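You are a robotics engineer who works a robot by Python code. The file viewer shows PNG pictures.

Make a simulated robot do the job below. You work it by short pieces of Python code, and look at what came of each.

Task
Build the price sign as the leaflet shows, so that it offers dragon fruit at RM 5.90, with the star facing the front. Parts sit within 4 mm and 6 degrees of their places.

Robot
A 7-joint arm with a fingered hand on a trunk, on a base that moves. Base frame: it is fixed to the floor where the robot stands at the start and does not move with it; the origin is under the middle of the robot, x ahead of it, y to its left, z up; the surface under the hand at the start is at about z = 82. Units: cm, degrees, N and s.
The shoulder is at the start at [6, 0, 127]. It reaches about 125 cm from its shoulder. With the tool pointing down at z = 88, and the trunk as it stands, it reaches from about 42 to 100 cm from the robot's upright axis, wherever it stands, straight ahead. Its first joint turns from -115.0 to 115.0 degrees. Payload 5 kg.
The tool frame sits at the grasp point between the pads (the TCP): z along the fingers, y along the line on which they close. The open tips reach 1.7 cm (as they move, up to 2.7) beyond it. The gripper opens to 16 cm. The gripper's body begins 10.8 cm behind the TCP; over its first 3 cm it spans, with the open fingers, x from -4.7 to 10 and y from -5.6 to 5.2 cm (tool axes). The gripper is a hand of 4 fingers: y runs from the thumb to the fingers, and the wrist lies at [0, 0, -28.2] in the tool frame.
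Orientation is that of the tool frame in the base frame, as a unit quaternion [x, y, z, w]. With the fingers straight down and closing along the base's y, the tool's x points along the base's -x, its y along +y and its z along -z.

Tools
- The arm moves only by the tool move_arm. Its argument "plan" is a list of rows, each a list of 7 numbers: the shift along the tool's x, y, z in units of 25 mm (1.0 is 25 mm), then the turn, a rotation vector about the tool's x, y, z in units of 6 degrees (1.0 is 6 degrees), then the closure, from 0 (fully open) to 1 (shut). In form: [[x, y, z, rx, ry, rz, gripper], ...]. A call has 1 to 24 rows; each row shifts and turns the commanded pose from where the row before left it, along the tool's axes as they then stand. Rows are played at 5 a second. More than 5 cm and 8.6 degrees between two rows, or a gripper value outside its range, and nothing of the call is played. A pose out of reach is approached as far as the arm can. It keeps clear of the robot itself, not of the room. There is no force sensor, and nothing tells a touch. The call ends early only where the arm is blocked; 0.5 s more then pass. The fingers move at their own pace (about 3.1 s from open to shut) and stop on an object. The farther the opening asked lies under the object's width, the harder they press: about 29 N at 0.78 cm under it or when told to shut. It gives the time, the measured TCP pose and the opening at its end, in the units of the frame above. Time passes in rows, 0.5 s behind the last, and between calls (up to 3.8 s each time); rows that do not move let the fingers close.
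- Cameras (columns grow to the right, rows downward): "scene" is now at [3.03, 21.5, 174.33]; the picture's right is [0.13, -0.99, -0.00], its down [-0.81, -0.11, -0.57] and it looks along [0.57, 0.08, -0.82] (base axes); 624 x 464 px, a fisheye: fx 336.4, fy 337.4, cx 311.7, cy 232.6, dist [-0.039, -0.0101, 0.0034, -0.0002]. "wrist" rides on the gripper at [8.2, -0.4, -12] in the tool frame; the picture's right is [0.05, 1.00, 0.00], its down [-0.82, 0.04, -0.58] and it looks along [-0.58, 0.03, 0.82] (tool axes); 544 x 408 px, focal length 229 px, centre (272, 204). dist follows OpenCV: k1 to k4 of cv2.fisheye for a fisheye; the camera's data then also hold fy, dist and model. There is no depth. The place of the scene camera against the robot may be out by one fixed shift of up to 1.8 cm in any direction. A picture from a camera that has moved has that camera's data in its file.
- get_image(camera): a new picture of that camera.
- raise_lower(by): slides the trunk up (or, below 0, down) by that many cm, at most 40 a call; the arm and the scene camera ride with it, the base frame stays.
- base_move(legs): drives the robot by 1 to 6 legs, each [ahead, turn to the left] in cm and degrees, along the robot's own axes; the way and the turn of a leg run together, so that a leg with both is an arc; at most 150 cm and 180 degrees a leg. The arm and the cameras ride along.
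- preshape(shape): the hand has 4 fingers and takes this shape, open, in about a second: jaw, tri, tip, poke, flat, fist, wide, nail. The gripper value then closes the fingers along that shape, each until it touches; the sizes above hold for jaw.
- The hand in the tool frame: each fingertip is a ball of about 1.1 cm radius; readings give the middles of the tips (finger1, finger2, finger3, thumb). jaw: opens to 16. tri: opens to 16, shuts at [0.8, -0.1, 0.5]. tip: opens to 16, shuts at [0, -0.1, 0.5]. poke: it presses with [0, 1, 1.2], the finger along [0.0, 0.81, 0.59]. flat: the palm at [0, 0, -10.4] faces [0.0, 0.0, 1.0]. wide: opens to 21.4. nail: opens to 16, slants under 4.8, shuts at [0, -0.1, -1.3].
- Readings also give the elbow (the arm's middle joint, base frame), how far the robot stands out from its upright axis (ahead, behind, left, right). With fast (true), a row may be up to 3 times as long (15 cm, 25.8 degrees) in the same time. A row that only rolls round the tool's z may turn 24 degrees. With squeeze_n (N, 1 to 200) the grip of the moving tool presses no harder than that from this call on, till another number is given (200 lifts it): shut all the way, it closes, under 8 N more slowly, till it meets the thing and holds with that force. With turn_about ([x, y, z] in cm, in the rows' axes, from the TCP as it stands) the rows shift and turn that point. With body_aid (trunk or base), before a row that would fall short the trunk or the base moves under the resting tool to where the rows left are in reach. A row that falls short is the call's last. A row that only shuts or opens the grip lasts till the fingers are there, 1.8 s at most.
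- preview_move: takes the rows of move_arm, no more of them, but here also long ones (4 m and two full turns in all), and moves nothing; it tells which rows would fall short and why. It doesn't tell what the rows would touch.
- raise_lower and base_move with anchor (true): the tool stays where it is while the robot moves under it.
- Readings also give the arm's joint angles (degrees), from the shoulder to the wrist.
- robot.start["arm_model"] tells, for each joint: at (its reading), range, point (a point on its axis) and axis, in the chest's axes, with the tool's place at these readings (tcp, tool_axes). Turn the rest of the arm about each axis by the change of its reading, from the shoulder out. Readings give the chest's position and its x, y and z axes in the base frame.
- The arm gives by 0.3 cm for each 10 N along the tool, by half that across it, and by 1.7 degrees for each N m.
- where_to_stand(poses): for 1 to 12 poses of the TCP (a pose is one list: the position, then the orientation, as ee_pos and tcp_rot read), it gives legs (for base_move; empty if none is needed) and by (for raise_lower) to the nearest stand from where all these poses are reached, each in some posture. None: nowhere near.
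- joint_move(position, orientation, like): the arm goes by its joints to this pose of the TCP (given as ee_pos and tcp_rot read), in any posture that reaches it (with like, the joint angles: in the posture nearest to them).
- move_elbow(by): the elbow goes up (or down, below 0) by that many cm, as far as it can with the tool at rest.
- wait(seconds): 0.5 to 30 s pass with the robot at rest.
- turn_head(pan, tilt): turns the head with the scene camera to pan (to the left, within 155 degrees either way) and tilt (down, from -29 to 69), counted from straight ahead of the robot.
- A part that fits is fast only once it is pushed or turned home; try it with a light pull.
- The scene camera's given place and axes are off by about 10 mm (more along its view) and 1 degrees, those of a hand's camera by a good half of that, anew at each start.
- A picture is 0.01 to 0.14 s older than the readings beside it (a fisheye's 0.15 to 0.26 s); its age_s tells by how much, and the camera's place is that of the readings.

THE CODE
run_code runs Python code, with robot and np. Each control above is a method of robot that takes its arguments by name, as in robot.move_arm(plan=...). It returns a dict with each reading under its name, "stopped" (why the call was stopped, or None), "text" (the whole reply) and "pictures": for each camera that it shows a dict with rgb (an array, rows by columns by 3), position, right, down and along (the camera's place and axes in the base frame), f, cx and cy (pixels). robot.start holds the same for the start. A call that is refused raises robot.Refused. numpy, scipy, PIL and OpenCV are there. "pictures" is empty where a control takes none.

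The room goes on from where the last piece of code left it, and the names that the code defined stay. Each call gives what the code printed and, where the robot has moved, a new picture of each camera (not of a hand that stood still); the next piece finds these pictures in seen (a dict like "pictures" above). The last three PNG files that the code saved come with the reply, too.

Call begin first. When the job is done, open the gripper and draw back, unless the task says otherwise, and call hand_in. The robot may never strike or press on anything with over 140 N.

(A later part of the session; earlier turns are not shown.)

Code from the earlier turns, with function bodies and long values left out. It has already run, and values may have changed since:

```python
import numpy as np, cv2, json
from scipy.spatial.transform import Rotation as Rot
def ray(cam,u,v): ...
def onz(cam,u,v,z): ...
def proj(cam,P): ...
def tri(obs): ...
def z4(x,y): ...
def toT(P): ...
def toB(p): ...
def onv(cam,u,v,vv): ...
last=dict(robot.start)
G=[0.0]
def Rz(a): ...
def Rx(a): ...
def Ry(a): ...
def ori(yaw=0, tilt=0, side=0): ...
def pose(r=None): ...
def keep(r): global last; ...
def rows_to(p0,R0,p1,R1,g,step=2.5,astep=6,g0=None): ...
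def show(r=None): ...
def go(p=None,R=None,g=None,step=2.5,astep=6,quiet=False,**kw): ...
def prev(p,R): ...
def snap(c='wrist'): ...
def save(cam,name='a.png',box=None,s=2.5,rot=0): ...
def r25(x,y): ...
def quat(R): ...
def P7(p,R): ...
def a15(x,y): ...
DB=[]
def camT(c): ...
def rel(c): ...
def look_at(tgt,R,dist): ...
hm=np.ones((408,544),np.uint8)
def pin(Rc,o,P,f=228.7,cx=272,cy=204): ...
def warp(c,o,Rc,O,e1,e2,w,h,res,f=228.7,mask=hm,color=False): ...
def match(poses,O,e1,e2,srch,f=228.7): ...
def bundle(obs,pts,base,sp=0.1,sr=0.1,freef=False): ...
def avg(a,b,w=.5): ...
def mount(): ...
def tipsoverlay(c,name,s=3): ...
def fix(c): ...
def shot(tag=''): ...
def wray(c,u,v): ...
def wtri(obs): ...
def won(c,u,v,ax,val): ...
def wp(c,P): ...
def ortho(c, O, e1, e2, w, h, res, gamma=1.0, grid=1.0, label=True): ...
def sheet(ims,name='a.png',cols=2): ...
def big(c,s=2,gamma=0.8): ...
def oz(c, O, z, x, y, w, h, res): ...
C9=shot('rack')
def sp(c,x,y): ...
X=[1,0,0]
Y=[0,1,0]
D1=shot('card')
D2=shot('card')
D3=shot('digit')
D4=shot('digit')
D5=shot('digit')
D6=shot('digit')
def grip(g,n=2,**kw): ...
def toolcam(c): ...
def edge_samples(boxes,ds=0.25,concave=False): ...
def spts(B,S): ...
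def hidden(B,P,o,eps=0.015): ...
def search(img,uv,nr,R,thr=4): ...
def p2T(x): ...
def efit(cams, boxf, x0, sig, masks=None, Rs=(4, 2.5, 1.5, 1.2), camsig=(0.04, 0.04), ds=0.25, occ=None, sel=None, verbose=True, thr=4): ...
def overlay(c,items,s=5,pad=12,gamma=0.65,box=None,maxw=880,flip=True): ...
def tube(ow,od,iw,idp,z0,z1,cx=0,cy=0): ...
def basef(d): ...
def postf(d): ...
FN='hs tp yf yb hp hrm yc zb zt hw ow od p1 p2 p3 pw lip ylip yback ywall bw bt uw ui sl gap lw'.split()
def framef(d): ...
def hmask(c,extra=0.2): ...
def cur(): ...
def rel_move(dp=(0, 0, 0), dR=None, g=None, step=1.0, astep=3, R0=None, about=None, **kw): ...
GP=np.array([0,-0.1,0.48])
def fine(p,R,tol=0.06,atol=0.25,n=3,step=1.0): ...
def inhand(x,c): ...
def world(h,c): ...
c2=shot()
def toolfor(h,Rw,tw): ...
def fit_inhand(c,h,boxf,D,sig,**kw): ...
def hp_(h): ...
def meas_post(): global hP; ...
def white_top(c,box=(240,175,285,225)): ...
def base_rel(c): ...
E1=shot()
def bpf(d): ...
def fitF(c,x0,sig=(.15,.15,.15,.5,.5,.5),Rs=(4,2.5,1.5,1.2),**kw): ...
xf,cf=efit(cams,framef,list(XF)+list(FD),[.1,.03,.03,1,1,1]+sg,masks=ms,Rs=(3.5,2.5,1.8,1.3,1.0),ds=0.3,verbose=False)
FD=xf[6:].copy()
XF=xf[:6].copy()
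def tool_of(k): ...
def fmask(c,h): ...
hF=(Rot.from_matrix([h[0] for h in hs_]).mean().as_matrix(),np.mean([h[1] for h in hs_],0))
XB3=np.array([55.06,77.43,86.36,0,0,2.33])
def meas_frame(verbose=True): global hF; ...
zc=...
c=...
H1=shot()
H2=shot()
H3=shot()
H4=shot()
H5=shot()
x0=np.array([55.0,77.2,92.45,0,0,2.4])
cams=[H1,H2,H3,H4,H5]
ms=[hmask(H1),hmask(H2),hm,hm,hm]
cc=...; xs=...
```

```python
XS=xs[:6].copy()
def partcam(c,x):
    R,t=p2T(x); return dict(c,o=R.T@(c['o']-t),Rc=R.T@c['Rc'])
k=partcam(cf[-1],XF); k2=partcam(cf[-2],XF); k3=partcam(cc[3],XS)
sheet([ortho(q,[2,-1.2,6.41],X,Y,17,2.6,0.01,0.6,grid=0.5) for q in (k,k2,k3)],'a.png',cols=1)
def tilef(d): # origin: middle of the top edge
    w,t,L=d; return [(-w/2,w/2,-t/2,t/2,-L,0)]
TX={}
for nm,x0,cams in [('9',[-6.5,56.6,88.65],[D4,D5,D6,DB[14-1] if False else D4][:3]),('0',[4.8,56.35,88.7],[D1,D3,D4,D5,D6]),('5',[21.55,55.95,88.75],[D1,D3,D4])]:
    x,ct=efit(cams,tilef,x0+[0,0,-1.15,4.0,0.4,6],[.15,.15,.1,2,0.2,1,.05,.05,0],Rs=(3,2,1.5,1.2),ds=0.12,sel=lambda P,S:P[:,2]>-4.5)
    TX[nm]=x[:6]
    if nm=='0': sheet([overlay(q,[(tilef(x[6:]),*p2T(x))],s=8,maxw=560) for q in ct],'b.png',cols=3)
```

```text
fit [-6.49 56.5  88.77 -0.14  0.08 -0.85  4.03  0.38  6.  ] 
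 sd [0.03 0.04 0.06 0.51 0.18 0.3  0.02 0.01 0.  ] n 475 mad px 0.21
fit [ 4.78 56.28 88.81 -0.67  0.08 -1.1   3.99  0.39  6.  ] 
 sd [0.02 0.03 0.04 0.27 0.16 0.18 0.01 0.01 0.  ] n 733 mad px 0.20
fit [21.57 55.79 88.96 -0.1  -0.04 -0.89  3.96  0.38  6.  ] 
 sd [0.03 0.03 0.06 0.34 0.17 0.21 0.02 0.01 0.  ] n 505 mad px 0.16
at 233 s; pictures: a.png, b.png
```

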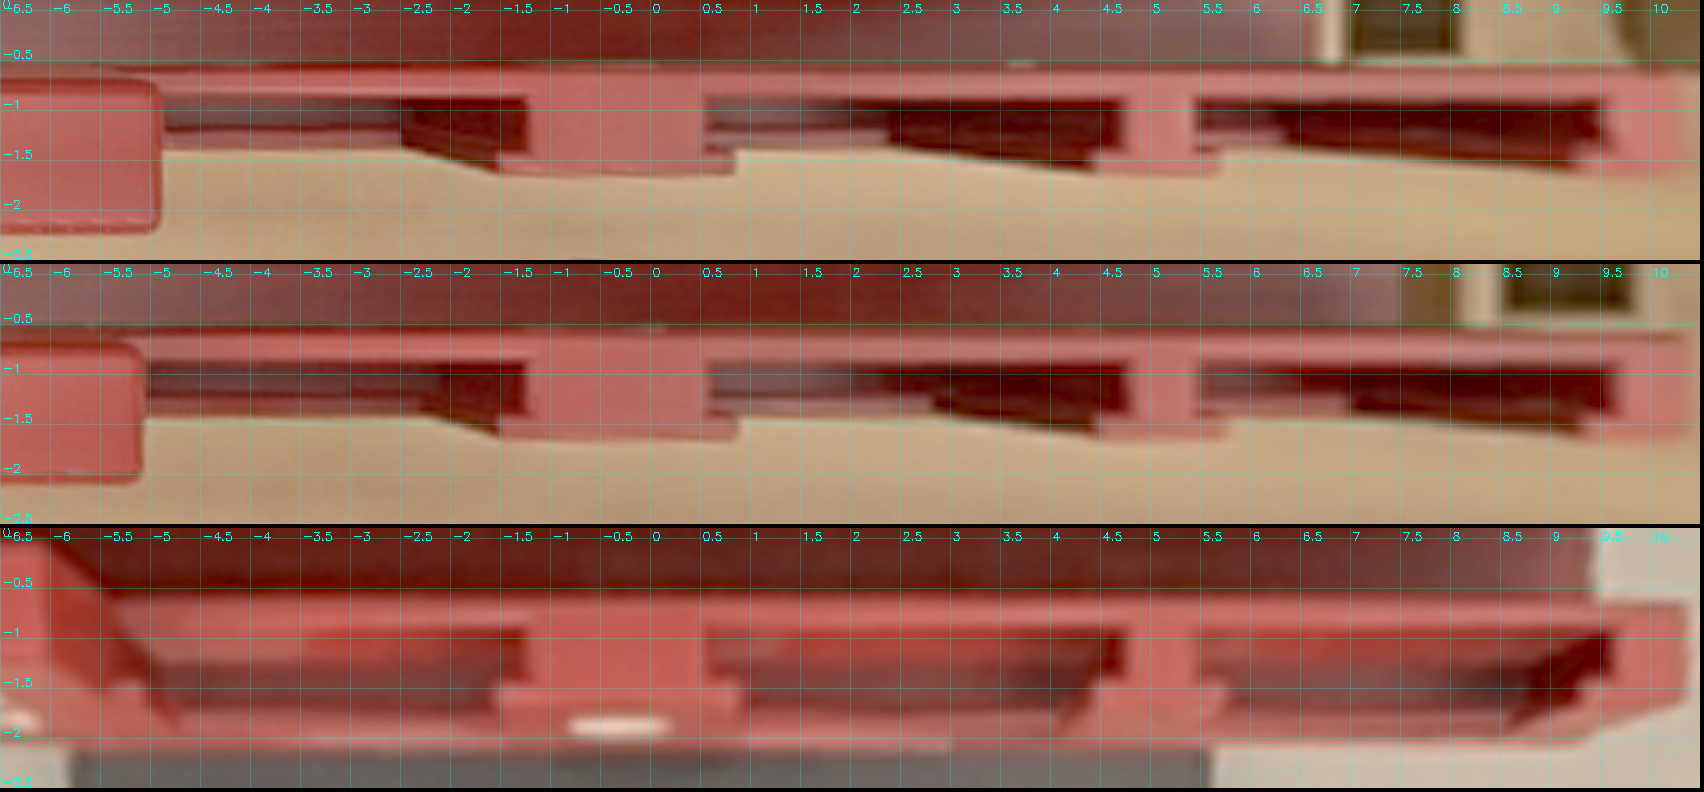

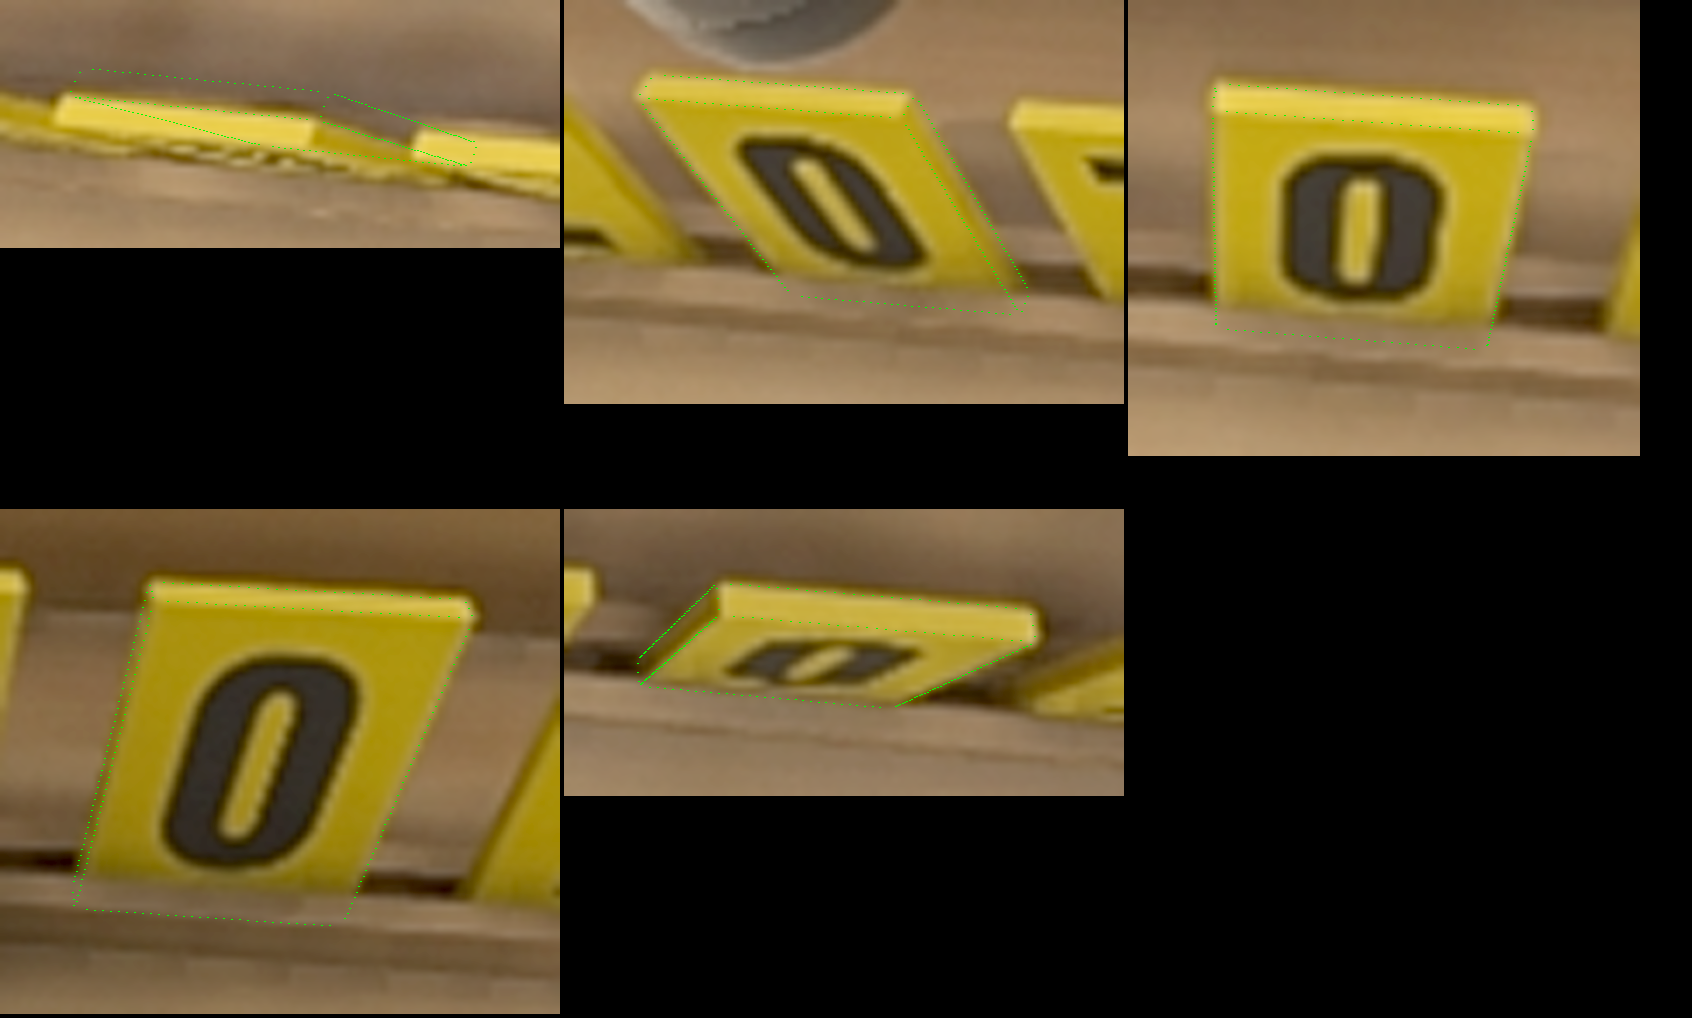

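```python
print('box corner',wtri([sp(D3,370,1123),sp(D4,1660,1090)]))
FD[FN.index('ylip')]=-1.42
TD=[4.0,0.39,6.0]
go([55,72,118],ori(0,0),step=3,astep=8)
keep(robot.preshape(shape='tip'));G[0]=0
grip(0.85,3)
def tile_pose(nm,tilt=5):
    x=TX[nm].copy();x[2]=88.82;x[3:5]=0;x[5]=-1.1;TX[nm]=x
    R=Rz(-1.1)@ori(-90,tilt); return x[:3]+[0,0,-0.7]-R@GP,R
p,R=tile_pose('5')
go([26,62,116],ori(-50,0),step=3.5,astep=8)
go(p+[0,0,14],R,step=3,astep=8)
go(p+[0,0,5],R); c=shot()
x,_=efit([c],tilef,list(TX['5'])+TD,[.15,.15,.05,.5,.2,.5,0,0,0],masks=hmask(c),camsig=None,Rs=(3,2,1.2),sel=lambda P,S:P[:,2]>-4.5,ds=0.12)
sheet([overlay(c,[(tilef(TD),*p2T(x))],box=(60,30,460,330),s=3.2,maxw=1400)],cols=1)
```

```text
box corner (array([17.39, 50.23, 89.5 ]), array([0.06, 0.06]))
t 234.3 tcp [ 55.12  72.   118.04] z [ 0.  0. -1.] y [-1. -0. -0.] w 15.98 j [49.1, 51.4, 50.3, 88.9, -43.5, 60.8, -77.7] elbow [ 61.12  30.87 165.9 ]
   err [0.12 0.   0.04] [-0.18  0.18 -0.24]
w 2.36 [[3.03, 12.33, -1.32], [0.08, 2.25, 0.63], [-2.97, 12.52, -1.55], [-0.03, -2.39, 0.47]]
t 241.2 tcp [ 25.93  61.97 115.8 ] z [ 0. -0. -1.] y [-0.64  0.77 -0.  ] w 2.35 j [25.2, 37.4, 40.7, 111.4, -34.9, 44.3, -4.2] elbow [ 44.14  32.01 174.64]
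   err [-0.07 -0.03 -0.2 ] [ 0.07  0.25 -0.01]
t 242.8 tcp [ 21.61  55.78 102.77] z [-0.01  0.09 -1.  ] y [0.02 1.   0.09] w 2.35 j [0.4, 39.5, 14.2, 123.2, -36.3, 16.1, 46.0] elbow [ 31.66  36.35 172.92]
   err [ 0.04 -0.06  0.16] [-0.12 -0.62 -0.14]
t 244.1 tcp [21.59 55.91 93.84] z [-0.    0.08 -1.  ] y [0.02 1.   0.08] w 2.35 j [-7.6, 49.2, 4.8, 120.3, -38.2, 7.3, 49.3] elbow [ 26.62  41.62 166.19]
   err [0.02 0.07 0.23] [ 0.13 -0.1  -0.21]
fit [21.63 55.88 88.83 -0.16 -0.01 -0.89  4.    0.39  6.  ] 
 sd [0.03 0.01 0.05 0.34 0.2  0.25 0.   0.   0.  ] n 177 mad px 0.32
at 244 s; pictures: scene, wrist, a.png
```

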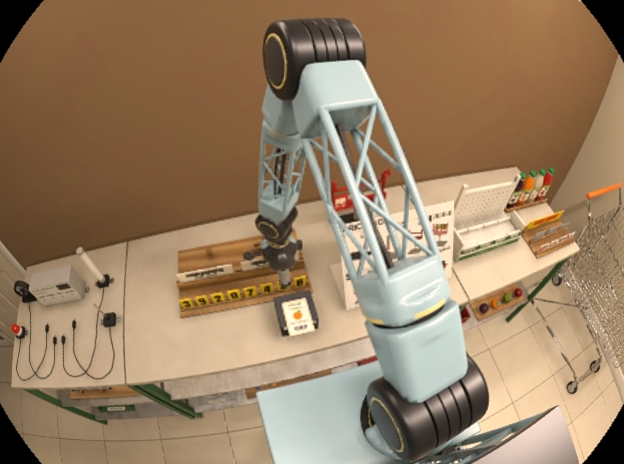

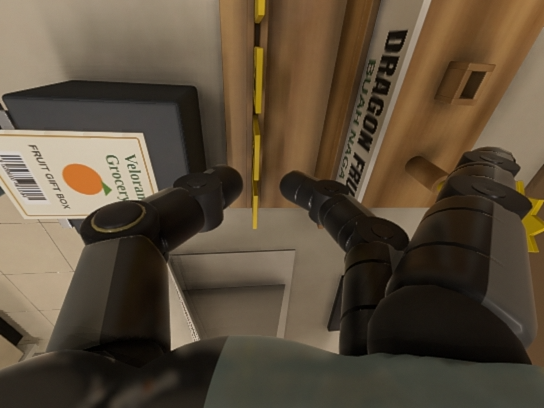

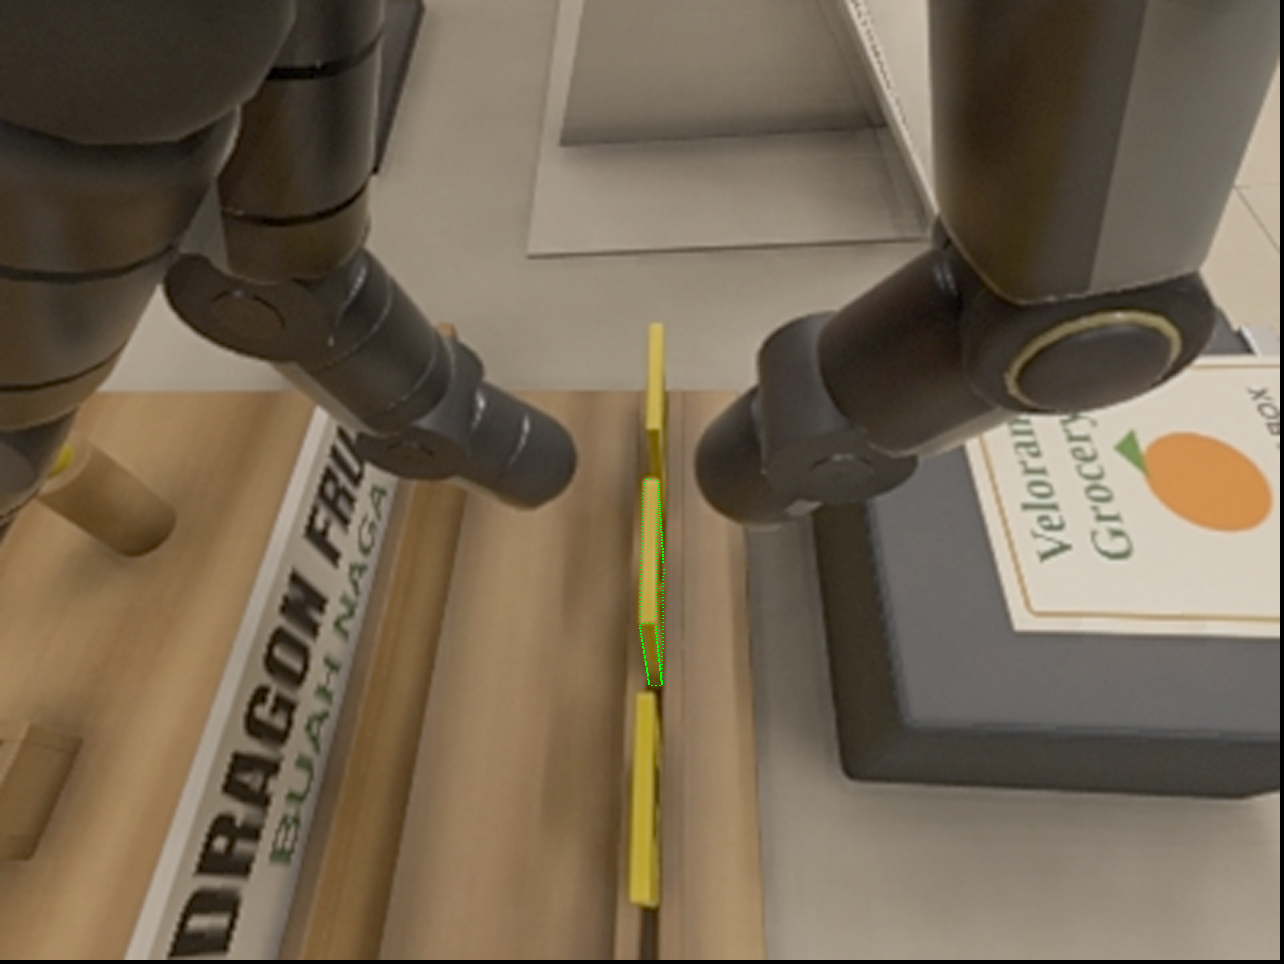

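```python
tc=toolcam(c)
for nm,pts2 in dict(hold=[(450,143),(458,181)],splay=[(499,156),(497,189)],jawopen=[(436,147),(464,183)]).items():
    print(nm,[won(tc,u,v,0,4.15).round(2) for u,v in pts2])
sheet([overlay(k,[],box=(380,110,544,260),s=5,gamma=.45,flip=False) for k in (E1,c2)],cols=2)
for k in (C9,):
    print(wtri([sp(D1,234,282),sp(D2,1089,460),sp(D3,263,836)]))
```

```text
hold [array([ 4.15,  9.91, -1.21]), array([ 4.15,  7.26, -5.59])]
splay [array([ 4.15, 11.3 , -2.74]), array([ 4.15,  8.36, -6.06])]
jawopen [array([ 4.15,  8.67, -1.97]), array([ 4.15,  7.39, -5.73])]
(array([ 9.26, 63.8 , 92.41]), array([0.08, 0.05, 0.04]))
at 244 s; pictures: a.png
```

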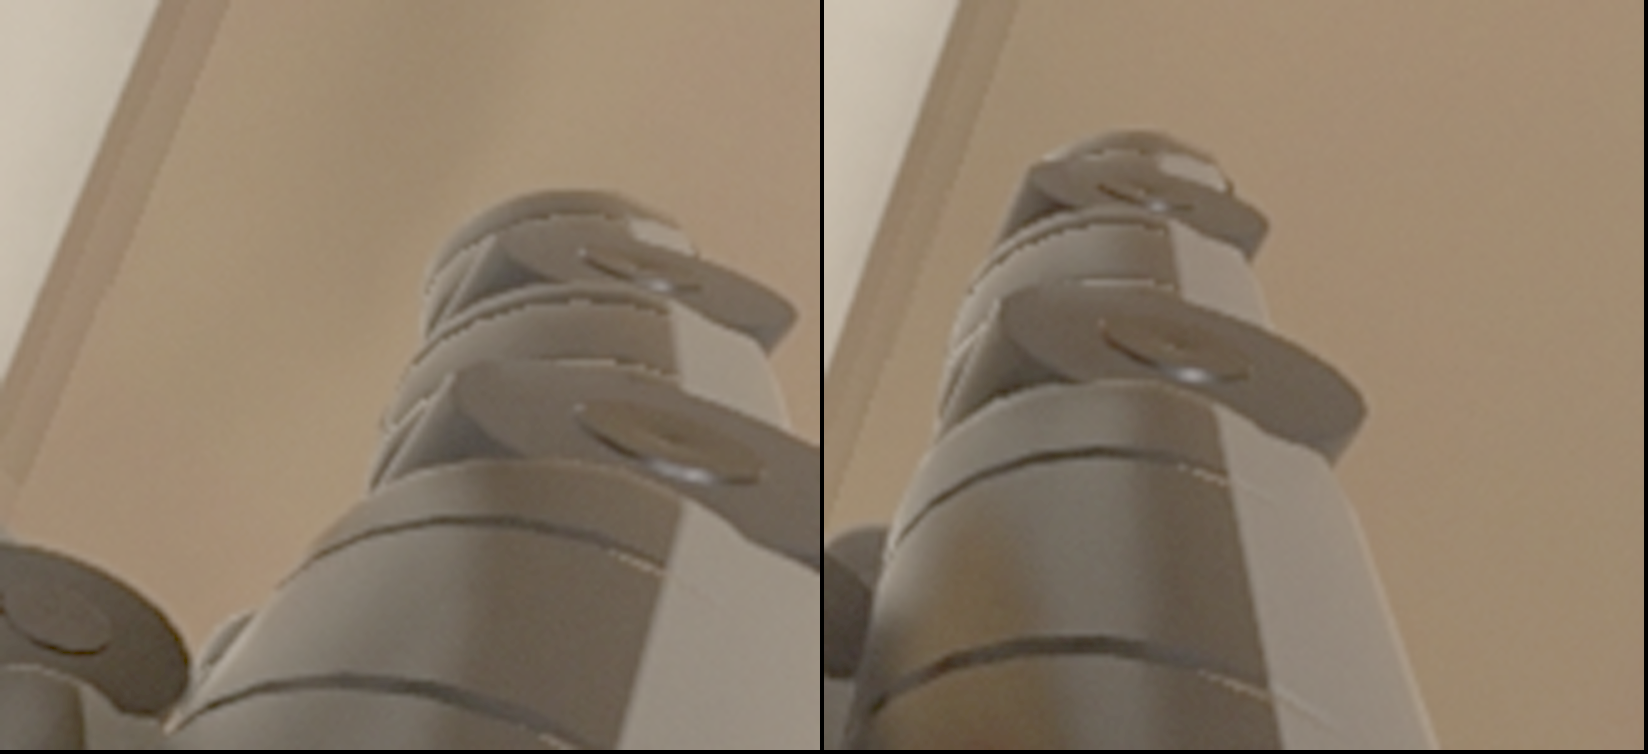

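```python
rel_move([0,0,4],step=2)
for g,sq in [(0.97,200),(0.85,200),(0.99,200),(0.85,200),(1.0,200),(0.85,200),(1.0,6),(1.0,12),(1.0,20),(0.85,200)]:
    print(g,sq,end=' '); grip(g,3,squeeze_n=sq)
```

```text
0.97 200 w 0.36 [[3.03, 12.37, -1.41], [0.02, 1.22, 0.68], [-3.03, 12.2, -1.14], [0.0, -1.5, 0.42]]
0.85 200 w 2.26 [[3.02, 12.37, -1.46], [-0.03, 2.16, 0.73], [-3.03, 11.56, -0.73], [-0.05, -2.47, 0.38]]
0.99 200 w 0.0 [[3.05, 11.25, -0.44], [0.03, 0.57, 0.5], [-2.95, 11.28, -0.44], [-0.01, -0.98, 0.28]]
0.85 200 w 2.33 [[3.05, 12.48, -1.5], [-0.03, 2.14, 0.57], [-3.1, 12.46, -1.53], [-0.03, -2.5, 0.49]]
1.0 200 w 0.0 [[2.99, 10.97, -0.38], [-0.04, 0.77, 0.66], [-2.97, 11.21, -0.34], [-0.03, -0.9, 0.33]]
0.85 200 w 2.33 [[3.03, 12.47, -1.58], [-0.02, 2.22, 0.67], [-3.01, 12.38, -1.5], [-0.07, -2.51, 0.48]]
1.0 6 w 0.01 [[3.02, 11.18, -0.47], [0.0, 0.7, 0.71], [-3.06, 11.27, -0.54], [0.03, -1.06, 0.36]]
1.0 12 w 0.01 [[3.05, 9.58, 0.51], [-0.04, 0.64, 0.55], [-3.0, 9.35, 0.37], [0.03, -1.06, 0.36]]
1.0 20 w 0.01 [[2.99, 9.44, 0.45], [-0.05, 0.57, 0.59], [-3.0, 9.35, 0.37], [-0.04, -0.94, 0.31]]
0.85 200 w 2.44 [[3.03, 12.39, -1.42], [-0.02, 2.31, 0.55], [-2.93, 12.47, -1.5], [-0.04, -2.47, 0.33]]
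at 260 s; pictures: scene, wrist
```

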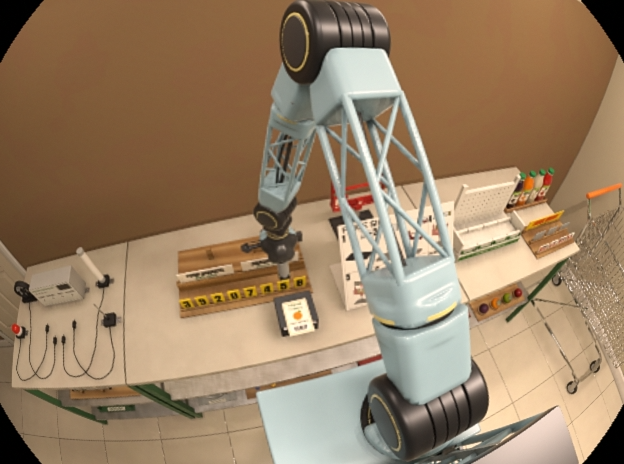

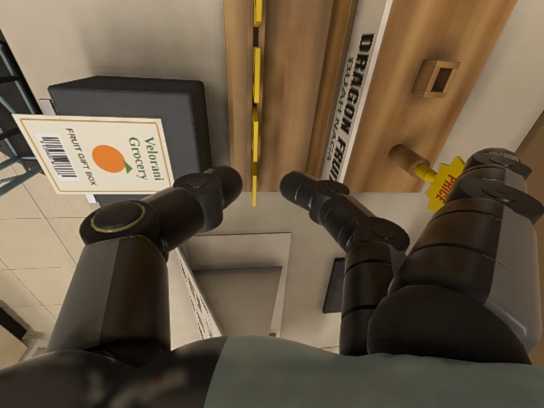

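```python
p0,R0=pose(); go([p0[0],p0[1],104],R0)
XST=np.array([24.93,75.27,93.8,0,0,-1.1])
R=Rz(-1.1)@ori(-90,5)
go(XST[:3]+[0,0,9]-R@GP,R,step=3); S1=shot()
def starbox(d): return [(-3.3,3.3,-.2,.2,-1.0,1.0),(-1,1,-.2,.2,-3.3,3.3),(-.67,.67,-.67,.67,-5.8,-3.8)]
go(XST[:3]+[0,0,5.5]-R@GP,R); S2=shot()
def star_pts(n=12,r1=3.68,r2=2.95):
    a=np.radians(np.arange(2*n)*180/n); r=np.where(np.arange(2*n)%2==0,r1,r2); return np.stack([r*np.sin(a),0*a,r*np.cos(a)],1)
def draw_star(c,x,im,box,s,col=(0,255,0),zs=-5.8):
    R,t=p2T(x)
    curves=[np.vstack([star_pts(),star_pts()[:1]])+[0,y,0] for y in(-.2,.2)]+[np.array([[.67*np.cos(a),.67*np.sin(a),zs] for a in np.linspace(0,6.283,30)])]
    for P in curves:
        uv=(wp(c,P@R.T+t)-[box[0],box[1]]+.5)*s-.5; uv=np.array([im.shape[1]-1,im.shape[0]-1])-uv
        cv2.polylines(im,[np.round(uv*8).astype(np.int32)],False,col,1,cv2.LINE_AA,3)
    return im
ims=[]
for k,box in ((S2,(225,100,295,240)),(C9,(170,110,270,220)),(D1,(190,215,270,290))):
    s=6; ims.append(draw_star(k,XST,overlay(k,[],box=box,s=s,maxw=2000),box,s))
sheet(ims,cols=3)
```

```text
t 261.3 tcp [ 21.43  56.11 103.98] z [-0.    0.08 -1.  ] y [0.02 1.   0.08] w 2.44 j [1.4, 38.6, 15.8, 123.0, -36.9, 18.0, 46.6] elbow [ 32.36  35.52 173.46]
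   err [ 0.09  0.16 -0.02] [0. 0. 0.]
t 263.2 tcp [ 24.98  75.14 103.15] z [ 0.    0.09 -1.  ] y [0.02 1.   0.09] w 2.44 j [9.5, 52.4, 22.4, 93.9, -32.6, 35.2, 31.9] elbow [ 37.84  43.09 164.3 ]
   err [ 0.05 -0.18 -0.14] [ 0.08 -0.02  0.3 ]
t 263.9 tcp [25.11 75.24 99.76] z [ 0.01  0.08 -1.  ] y [0.02 1.   0.08] w 2.44 j [8.8, 55.3, 21.7, 92.9, -34.9, 33.8, 33.4] elbow [ 37.59  44.3  162.29]
   err [ 0.18 -0.08 -0.03] [ 0.18  0.56 -0.18]
at 264 s; pictures: scene, wrist, a.png
```

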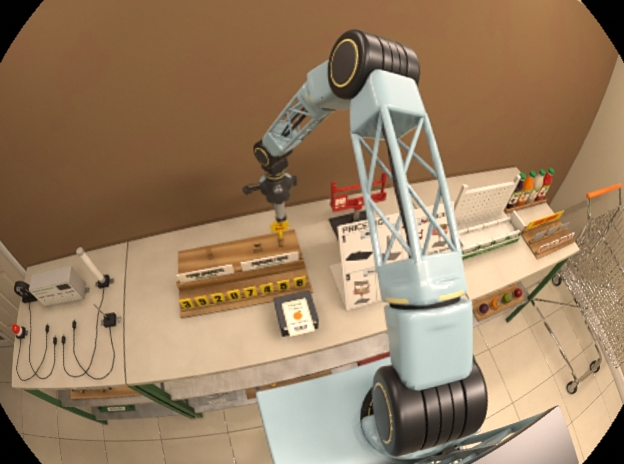

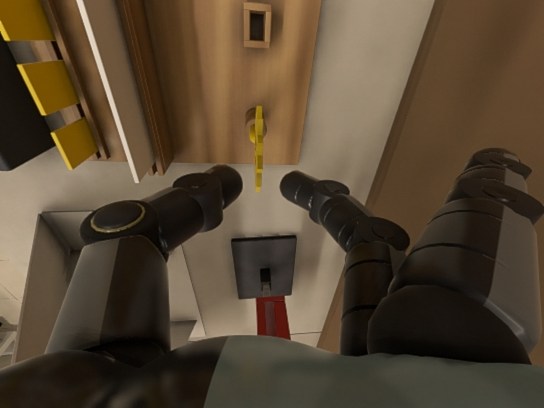

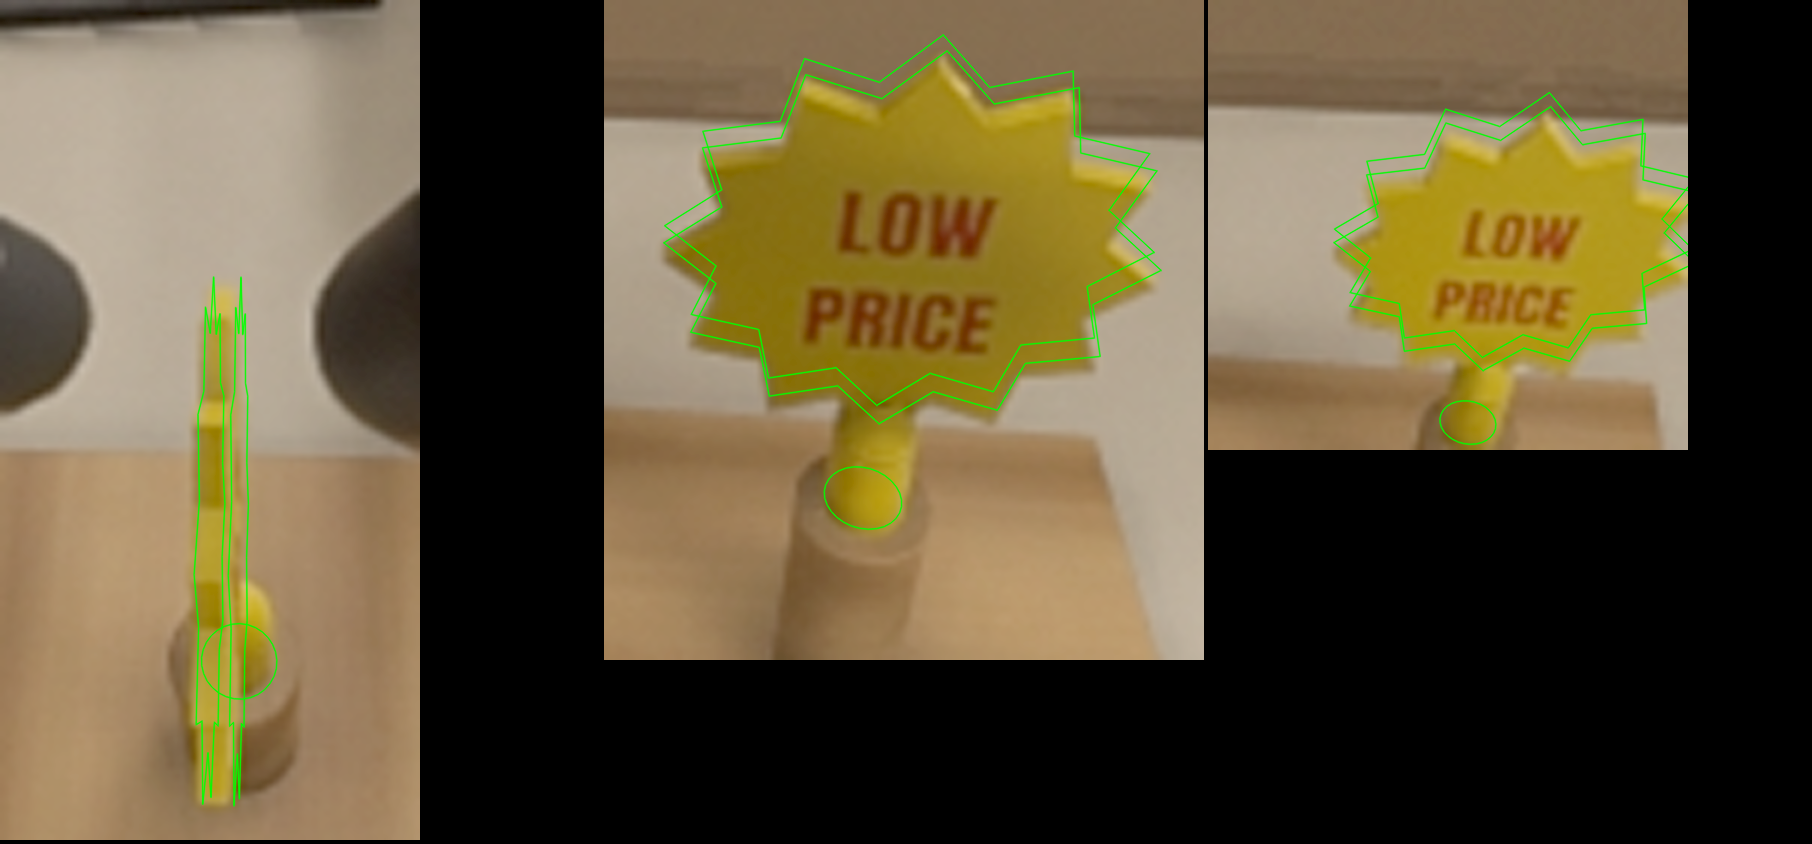

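```python
XST=np.array([24.93,75.3,93.55,0,0,-1.1])
c=fine(XST[:3]+[0,0,1.0]-R@GP,R,tol=0.1,atol=0.4,n=2)
grip(0.93,2); S3=shot()
for g,sq in [(0.975,200),(0.93,200),(0.982,200),(0.93,200),(1.0,200),(0.93,200),(1.0,5),(0.93,200),(1.0,12)]:
    for j in range(1 if g<0.95 else 2):
        print(g,sq,end=' '); grip(g,2,squeeze_n=sq)
S4=shot()
grip(0.88,2,squeeze_n=200)
sheet([overlay(k,[],box=(215,120,305,260),s=7) for k in (S3,S4)],cols=2)
```

```text
fine: err [0.03 0.09 0.17] [ 0.28  0.17 -0.28] tcp [24.96 75.45 95.21]
w 1.05 [[2.97, 12.09, -1.1], [0.02, 1.58, 0.55], [-2.94, 12.0, -1.12], [0.0, -1.77, 0.39]]
0.975 200 w 0.4 [[3.0, 10.95, -0.29], [0.02, 0.89, 0.48], [-3.01, 10.67, -0.12], [-0.01, -1.23, 0.25]]
0.975 200 w 0.66 [[3.02, 11.81, -0.92], [0.02, 1.05, 0.54], [-2.98, 11.45, -0.68], [-0.02, -1.4, 0.33]]
0.93 200 w 1.03 [[3.04, 12.1, -1.16], [-0.01, 1.49, 0.58], [-3.0, 12.23, -1.45], [-0.02, -1.81, 0.44]]
0.982 200 w 0.01 [[3.02, 10.87, -0.16], [-0.01, 0.9, 0.6], [-3.01, 10.72, -0.19], [0.07, -1.13, 0.36]]
0.982 200 w 0.01 [[3.02, 9.97, 0.22], [-0.01, 0.9, 0.6], [-2.99, 9.55, 0.41], [0.07, -1.13, 0.36]]
0.93 200 w 1.08 [[3.03, 12.1, -1.14], [-0.06, 1.63, 0.67], [-2.99, 12.31, -1.3], [-0.01, -1.81, 0.32]]
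1.0 200 w 0.1 [[2.99, 10.53, 0.14], [0.02, 0.88, 0.5], [-3.0, 10.69, -0.22], [-0.04, -1.09, 0.41]]
1.0 200 w 0.1 [[2.94, 10.25, 0.25], [0.02, 0.88, 0.5], [-2.98, 9.62, 0.37], [-0.04, -1.09, 0.41]]
0.93 200 w 1.17 [[2.99, 12.2, -1.32], [0.05, 1.51, 0.57], [-3.01, 12.31, -1.28], [-0.01, -1.78, 0.38]]
1.0 5 w 0.0 [[2.98, 11.07, -0.39], [-0.03, 0.93, 0.71], [-3.0, 11.04, -0.38], [-0.02, -1.22, 0.42]]
1.0 5 w 0.0 [[3.05, 10.13, 0.19], [-0.03, 0.93, 0.71], [-3.07, 10.1, 0.17], [-0.02, -1.22, 0.42]]
0.93 200 w 1.07 [[3.06, 12.14, -1.26], [0.01, 1.57, 0.66], [-2.97, 12.47, -1.47], [0.02, -1.95, 0.45]]
1.0 12 w 0.15 [[3.0, 11.02, -0.28], [-0.03, 1.04, 0.6], [-3.03, 10.93, -0.34], [0.01, -1.22, 0.3]]
1.0 12 w 0.17 [[3.03, 9.47, 0.36], [-0.03, 1.04, 0.6], [-3.07, 10.19, 0.14], [0.01, -1.22, 0.3]]
w 1.95 [[3.01, 12.4, -1.33], [0.01, 2.04, 0.58], [-3.04, 12.32, -1.29], [-0.05, -2.18, 0.39]]
at 287 s; pictures: scene, wrist, a.png
```

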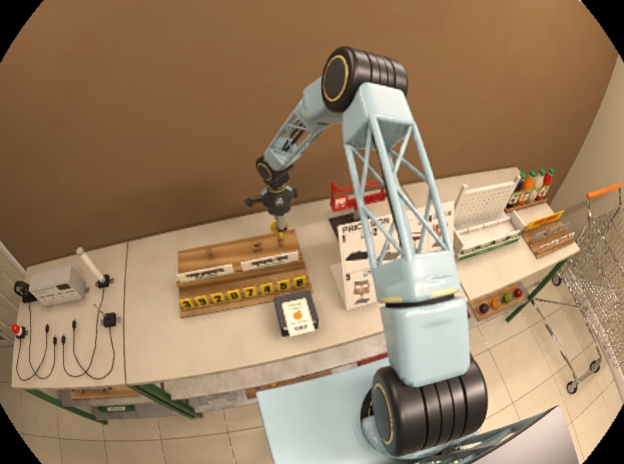

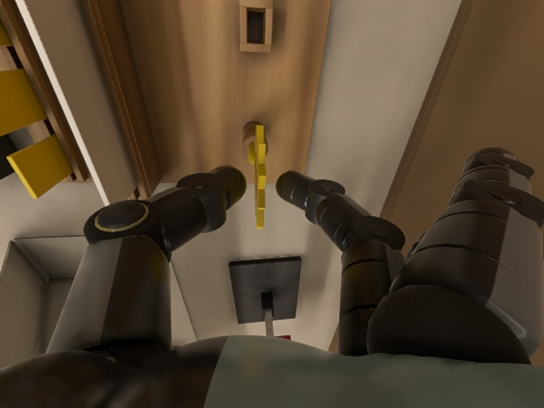

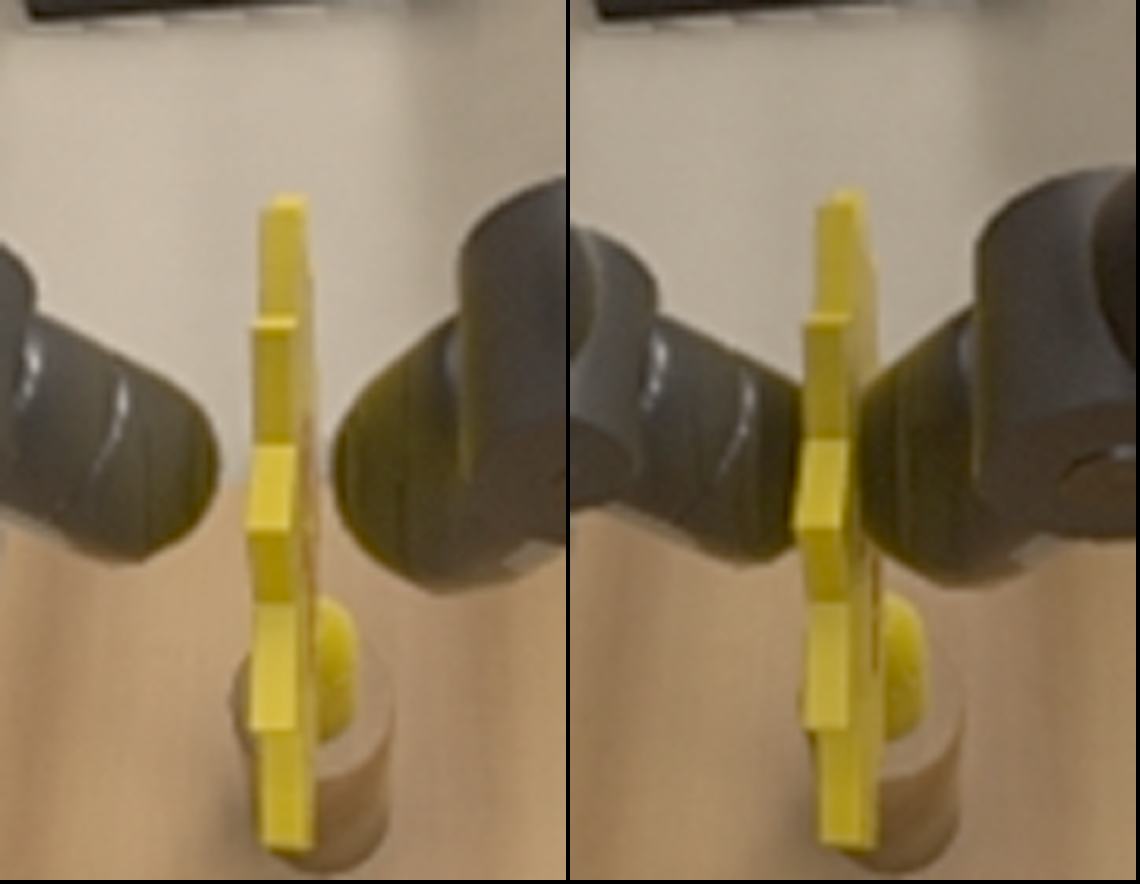

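```python
rel_move([0,0,9],step=1.5)
def fitT(c,x0,sig=(.1,.15,.03,.4,.15,.5),sel=None,Rs=(3,2,1.2),**kw):
    x,_=efit([c],tilef,list(x0[:6])+TD,list(sig)+[0,0,0],masks=hmask(c,-0.1),camsig=None,Rs=Rs,sel=sel,ds=0.1,verbose=False,**kw); return x[:6]
def over_tile(nm):
    global hT,Tpre
    p,R=tile_pose(nm,6)
    p0,R0=pose()
    go([p[0],p[1],max(p0[2],101)],R,step=3,quiet=True)
    grip(0.9,1)
    go(p+[0,0,4],R,quiet=True); c=shot()
    x=fitT(c,TX[nm],sel=lambda P,S:P[:,2]>-4.8); print('tile',x)
    d=x[:3]+[0,0,-0.7]-(c['tp']+c['tR']@GP); d[2]=TX[nm][2]-0.7-(c['tp']+c['tR']@GP)[2]
    rel_move(d+[0,0,1.5],R@c['tR'].T,step=1); c=shot()
    x=fitT(c,TX[nm],sel=lambda P,S:P[:,2]>-4.8); print('tile',x)
    d=x[:3]+[0,0,-0.7]-(c['tp']+c['tR']@GP); d[2]=TX[nm][2]-0.7-(c['tp']+c['tR']@GP)[2]
    rel_move(d,step=0.5); c=shot()
    x=fitT(c,TX[nm],sel=lambda P,S:P[:,2]>-4.8); hT=inhand(x,c); Tpre=c
    print('tile',x,'grasp point in tile',hT[0].T@(GP-hT[1])); hp_(hT); show()
    return c,x
c,x=over_tile('5')
sheet([overlay(c,[(tilef(TD),*p2T(x))],box=(200,100,320,250),s=7,maxw=1400)],cols=1)
```

```text
w 1.53 [[3.04, 12.1, -1.18], [-0.02, 1.69, 0.58], [-2.95, 12.21, -1.34], [0.0, -2.0, 0.44]]
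tile [21.62 55.96 88.83 -0.06 -0.01 -1.08]
tile [21.67 55.94 88.83 -0.03 -0.01 -0.9 ]
tile [21.59 55.91 88.83 -0.09 -0.01 -1.15] grasp point in tile [ 0.01 -0.01 -0.72]
in hand t [ 0.01 -0.01 -0.23] R [ 6.41  0.04 -0.13]
t 294.3 tcp [21.58 55.95 88.61] z [ 0.    0.11 -0.99] y [0.02 0.99 0.11] w 1.68 j [-13.9, 55.1, -1.9, 118.9, -37.9, 0.0, 52.1] elbow [ 22.25  43.59 162.01]
at 294 s; pictures: scene, wrist, a.png
```

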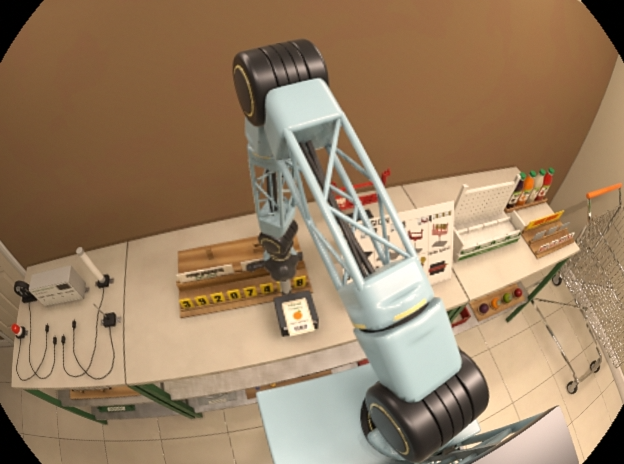

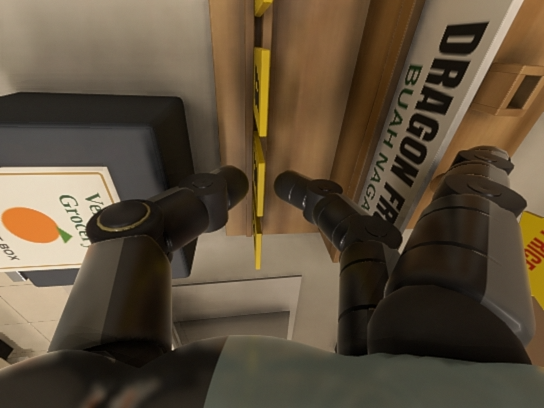

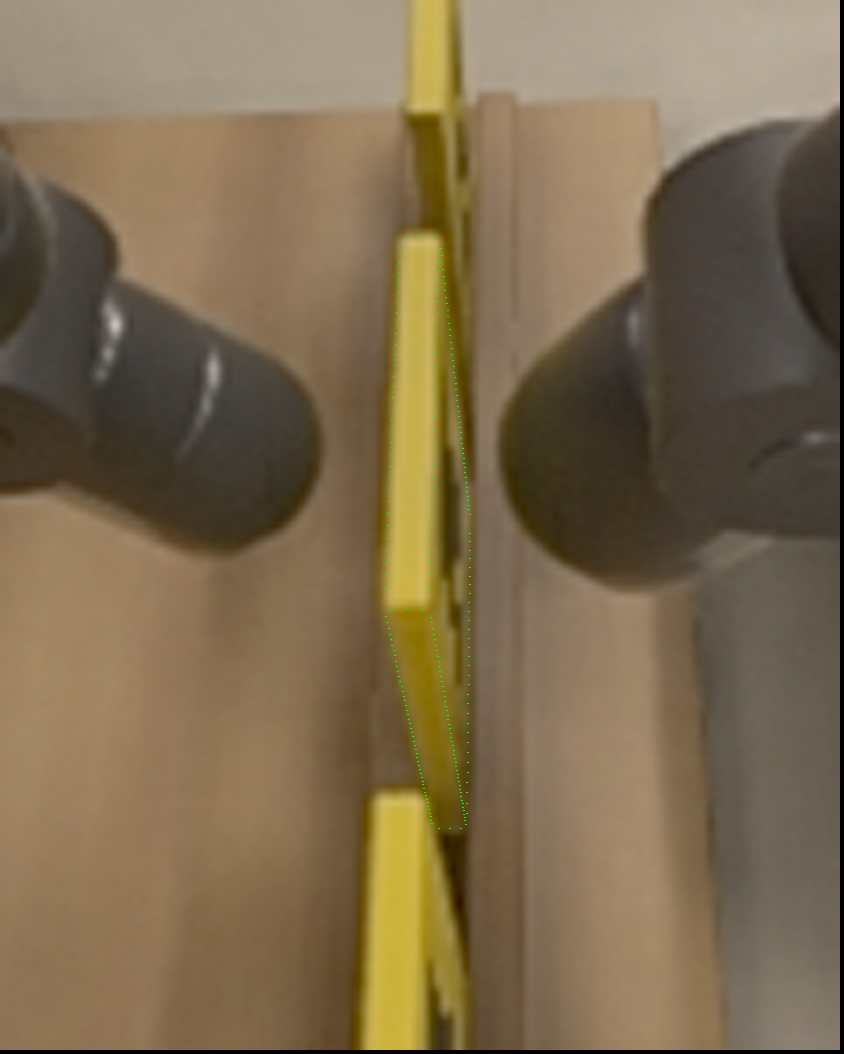

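```python
def path(steps,g=None,R0=None,**kw):
    # pure shifts in counter axes, one row each; a step may carry its own grip value as 4th number
    R=pose()[1] if R0 is None else R0; rows=[]
    for s in steps:
        if len(s)>3: G[0]=float(s[3])
        rows.append([float(v) for v in R.T@np.array(s[:3],float)/2.5]+[0,0,0,G[0]])
    return keep(robot.move_arm(plan=rows,**kw))
def pick_tile():
    global hT
    grip(0.935,1)
    path([(0,0,0,1.0),(0,0,.3),(0,0,.6),(0,0,.6),(0,.3,.9),(0,.3,.9),(0,.1,1.2),(0,0,1.5),(0,0,1.5)],R0=Tpre['tR'],squeeze_n=200)
    print(last['grip_width'],last['fingertips'])
    c=shot(); x=fitT(c,world(hT,c),sig=(.08,.15,.08,1.5,1,1),Rs=(5,3,2,1.2)); hT=inhand(x,c); hp_(hT); return c,x
c,x=pick_tile()
sheet([overlay(c,[(tilef(TD),*p2T(x))],box=(200,100,320,250),s=7,maxw=1400)],cols=1)
```

```text
w 0.98 [[2.97, 12.16, -1.11], [0.0, 1.29, 0.58], [-3.02, 12.38, -1.46], [0.01, -1.71, 0.29]]
0.02 [[2.95, 10.74, -0.14], [-0.05, 0.94, 0.59], [-3.0, 9.54, 0.35], [-0.03, -1.08, 0.35]]
in hand t [-0.08  0.1  -0.29] R [ 7.45 -0.05 -0.44]
at 298 s; pictures: scene, wrist, a.png
```

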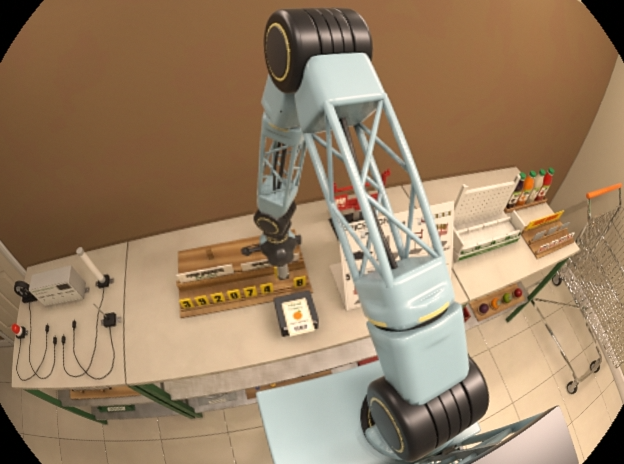

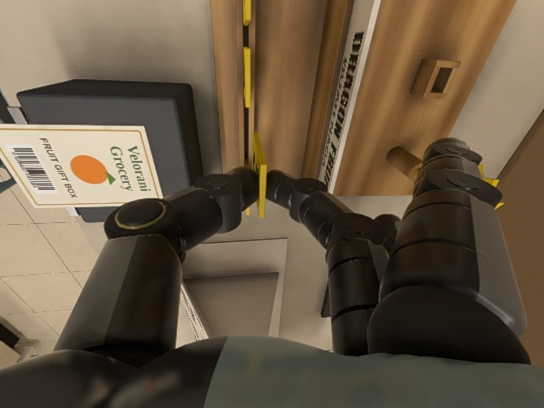

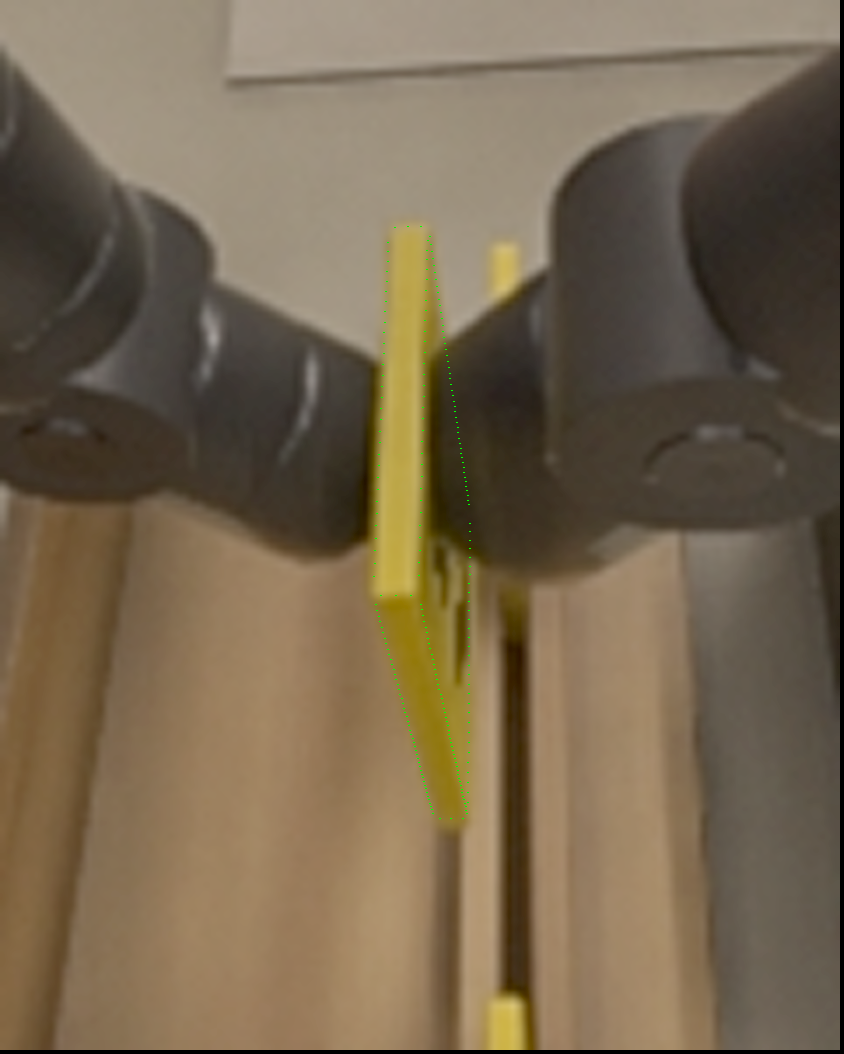

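```python
_es=edge_samples
REP=[None]
def edge_samples(boxes,ds=0.25,concave=False):
    S=_es(boxes,ds,concave)
    if len(boxes)==1 and boxes[0][3]-boxes[0][2]<0.5:   # thin plate: weight the short edges
        S=np.vstack([S]+[S[S[:,1]==1]]*6)
    return S
PK={'5':-3.31,'9':2.66,'0':7.54}
def tile_target(nm,xs,dx,yb,zb,lean):
    # pose of the tile whose bottom edge middle is at (pocket x+dx, yb, mouth+zb) in the frame
    Rf,tf=p2T(xs);Rl=Rx(lean)
    return Rf@Rl,tf+Rf@(np.array([PK[nm]+dx,yb,6.41+zb])+Rl@[0,0,6.0])
def meas_tile(nm,sigT=(.04,.08,.04,.7,.4,.5),fitTile=True):
    global hT,XSc
    c=shot()
    if fitTile:
        occ=[(framef(FD),*p2T(XSc))]
        hT=inhand(fitT(c,world(hT,c),sig=sigT,occ=occ),c)
    xt=world(hT,c)
    occ=[(tilef(TD),*p2T(xt))]+[(tilef(TD),*tile_target(k,XSc,0,-1.14,-2.76,0)) for k in placed]
    xs=fitF(c,XSc,sig=(.1,.12,.05,.3,.3,.5),occ=occ,Rs=(3.5,2.5,1.5,1.2))
    Rf,tf=p2T(xs);Rt,tt=p2T(xt)
    b=Rf.T@(tt+Rt@[0,0,-6]-tf)-[PK[nm],0,6.41]; a=Rot.from_matrix(Rf.T@Rt).as_rotvec(degrees=True)
    print('bottom',b,'angles',a,'| frame',xs,'| h',hT[1],Rot.from_matrix(hT[0]@np.diag([-1,1,-1])).as_rotvec(degrees=True))
    return c,xt,xs,b,a
def move_tile(nm,m,dx,yb,zb,lean,step=0.5,**kw):
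    c,xt,xs,b,a=m; Rt,tt=p2T(xt);Rw,tw=tile_target(nm,xs,dx,yb,zb,lean)
    p1,R1=toolfor(hT,Rw,tw)
    return rel_move(p1-c['tp'],R1@c['tR'].T,R0=c['tR'],step=step,**kw)
def view_tile(m,box=(200,60,330,240),s=6,plain=True):
    c,xt,xs,b,a=m
    ims=[overlay(c,[(tilef(TD),*p2T(xt)),(framef(FD),*p2T(xs))],box=box,s=s,maxw=1400)]
    if plain: ims.append(overlay(c,[],box=box,s=s,maxw=1400))
    sheet(ims,cols=len(ims))
placed=[];XSc=XS.copy()
def carry_tile(nm):
    p0,R0=pose(); go([p0[0],p0[1]+2,106],R0,step=2.5,quiet=True)
    Rw,tw=tile_target(nm,XSc,0.3,-1.14,5.0,8); p,R=toolfor(hT,Rw,tw)
    go([28,72,116],R,step=3,quiet=True)
    go([p[0],p[1],116],R,step=3,quiet=True)
    go(p,R,step=1.5)
carry_tile('5')
m=meas_tile('5',(.06,.1,.06,1.5,1,1)); view_tile(m,box=(200,20,340,240),s=5.5)
```

```text
t 305.1 tcp [ 51.98  75.06 109.45] z [-0.01  0.27 -0.96] y [-0.03  0.96  0.27] w 0.02 j [36.4, 46.8, 27.6, 99.0, -33.9, 26.2, 7.7] elbow [ 54.02  33.96 168.46]
   err [ 0.01 -0.05 -0.04] [-0.07  0.07 -0.11]
bottom [ 0.25 -1.16  5.  ] angles [ 7.22  1.29 -0.  ] | frame [55.   77.17 92.6   0.11 -0.44  2.12] | h [ 0.02  0.12 -0.45] [8.39 1.08 0.09]
at 305 s; pictures: scene, wrist, a.png
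```

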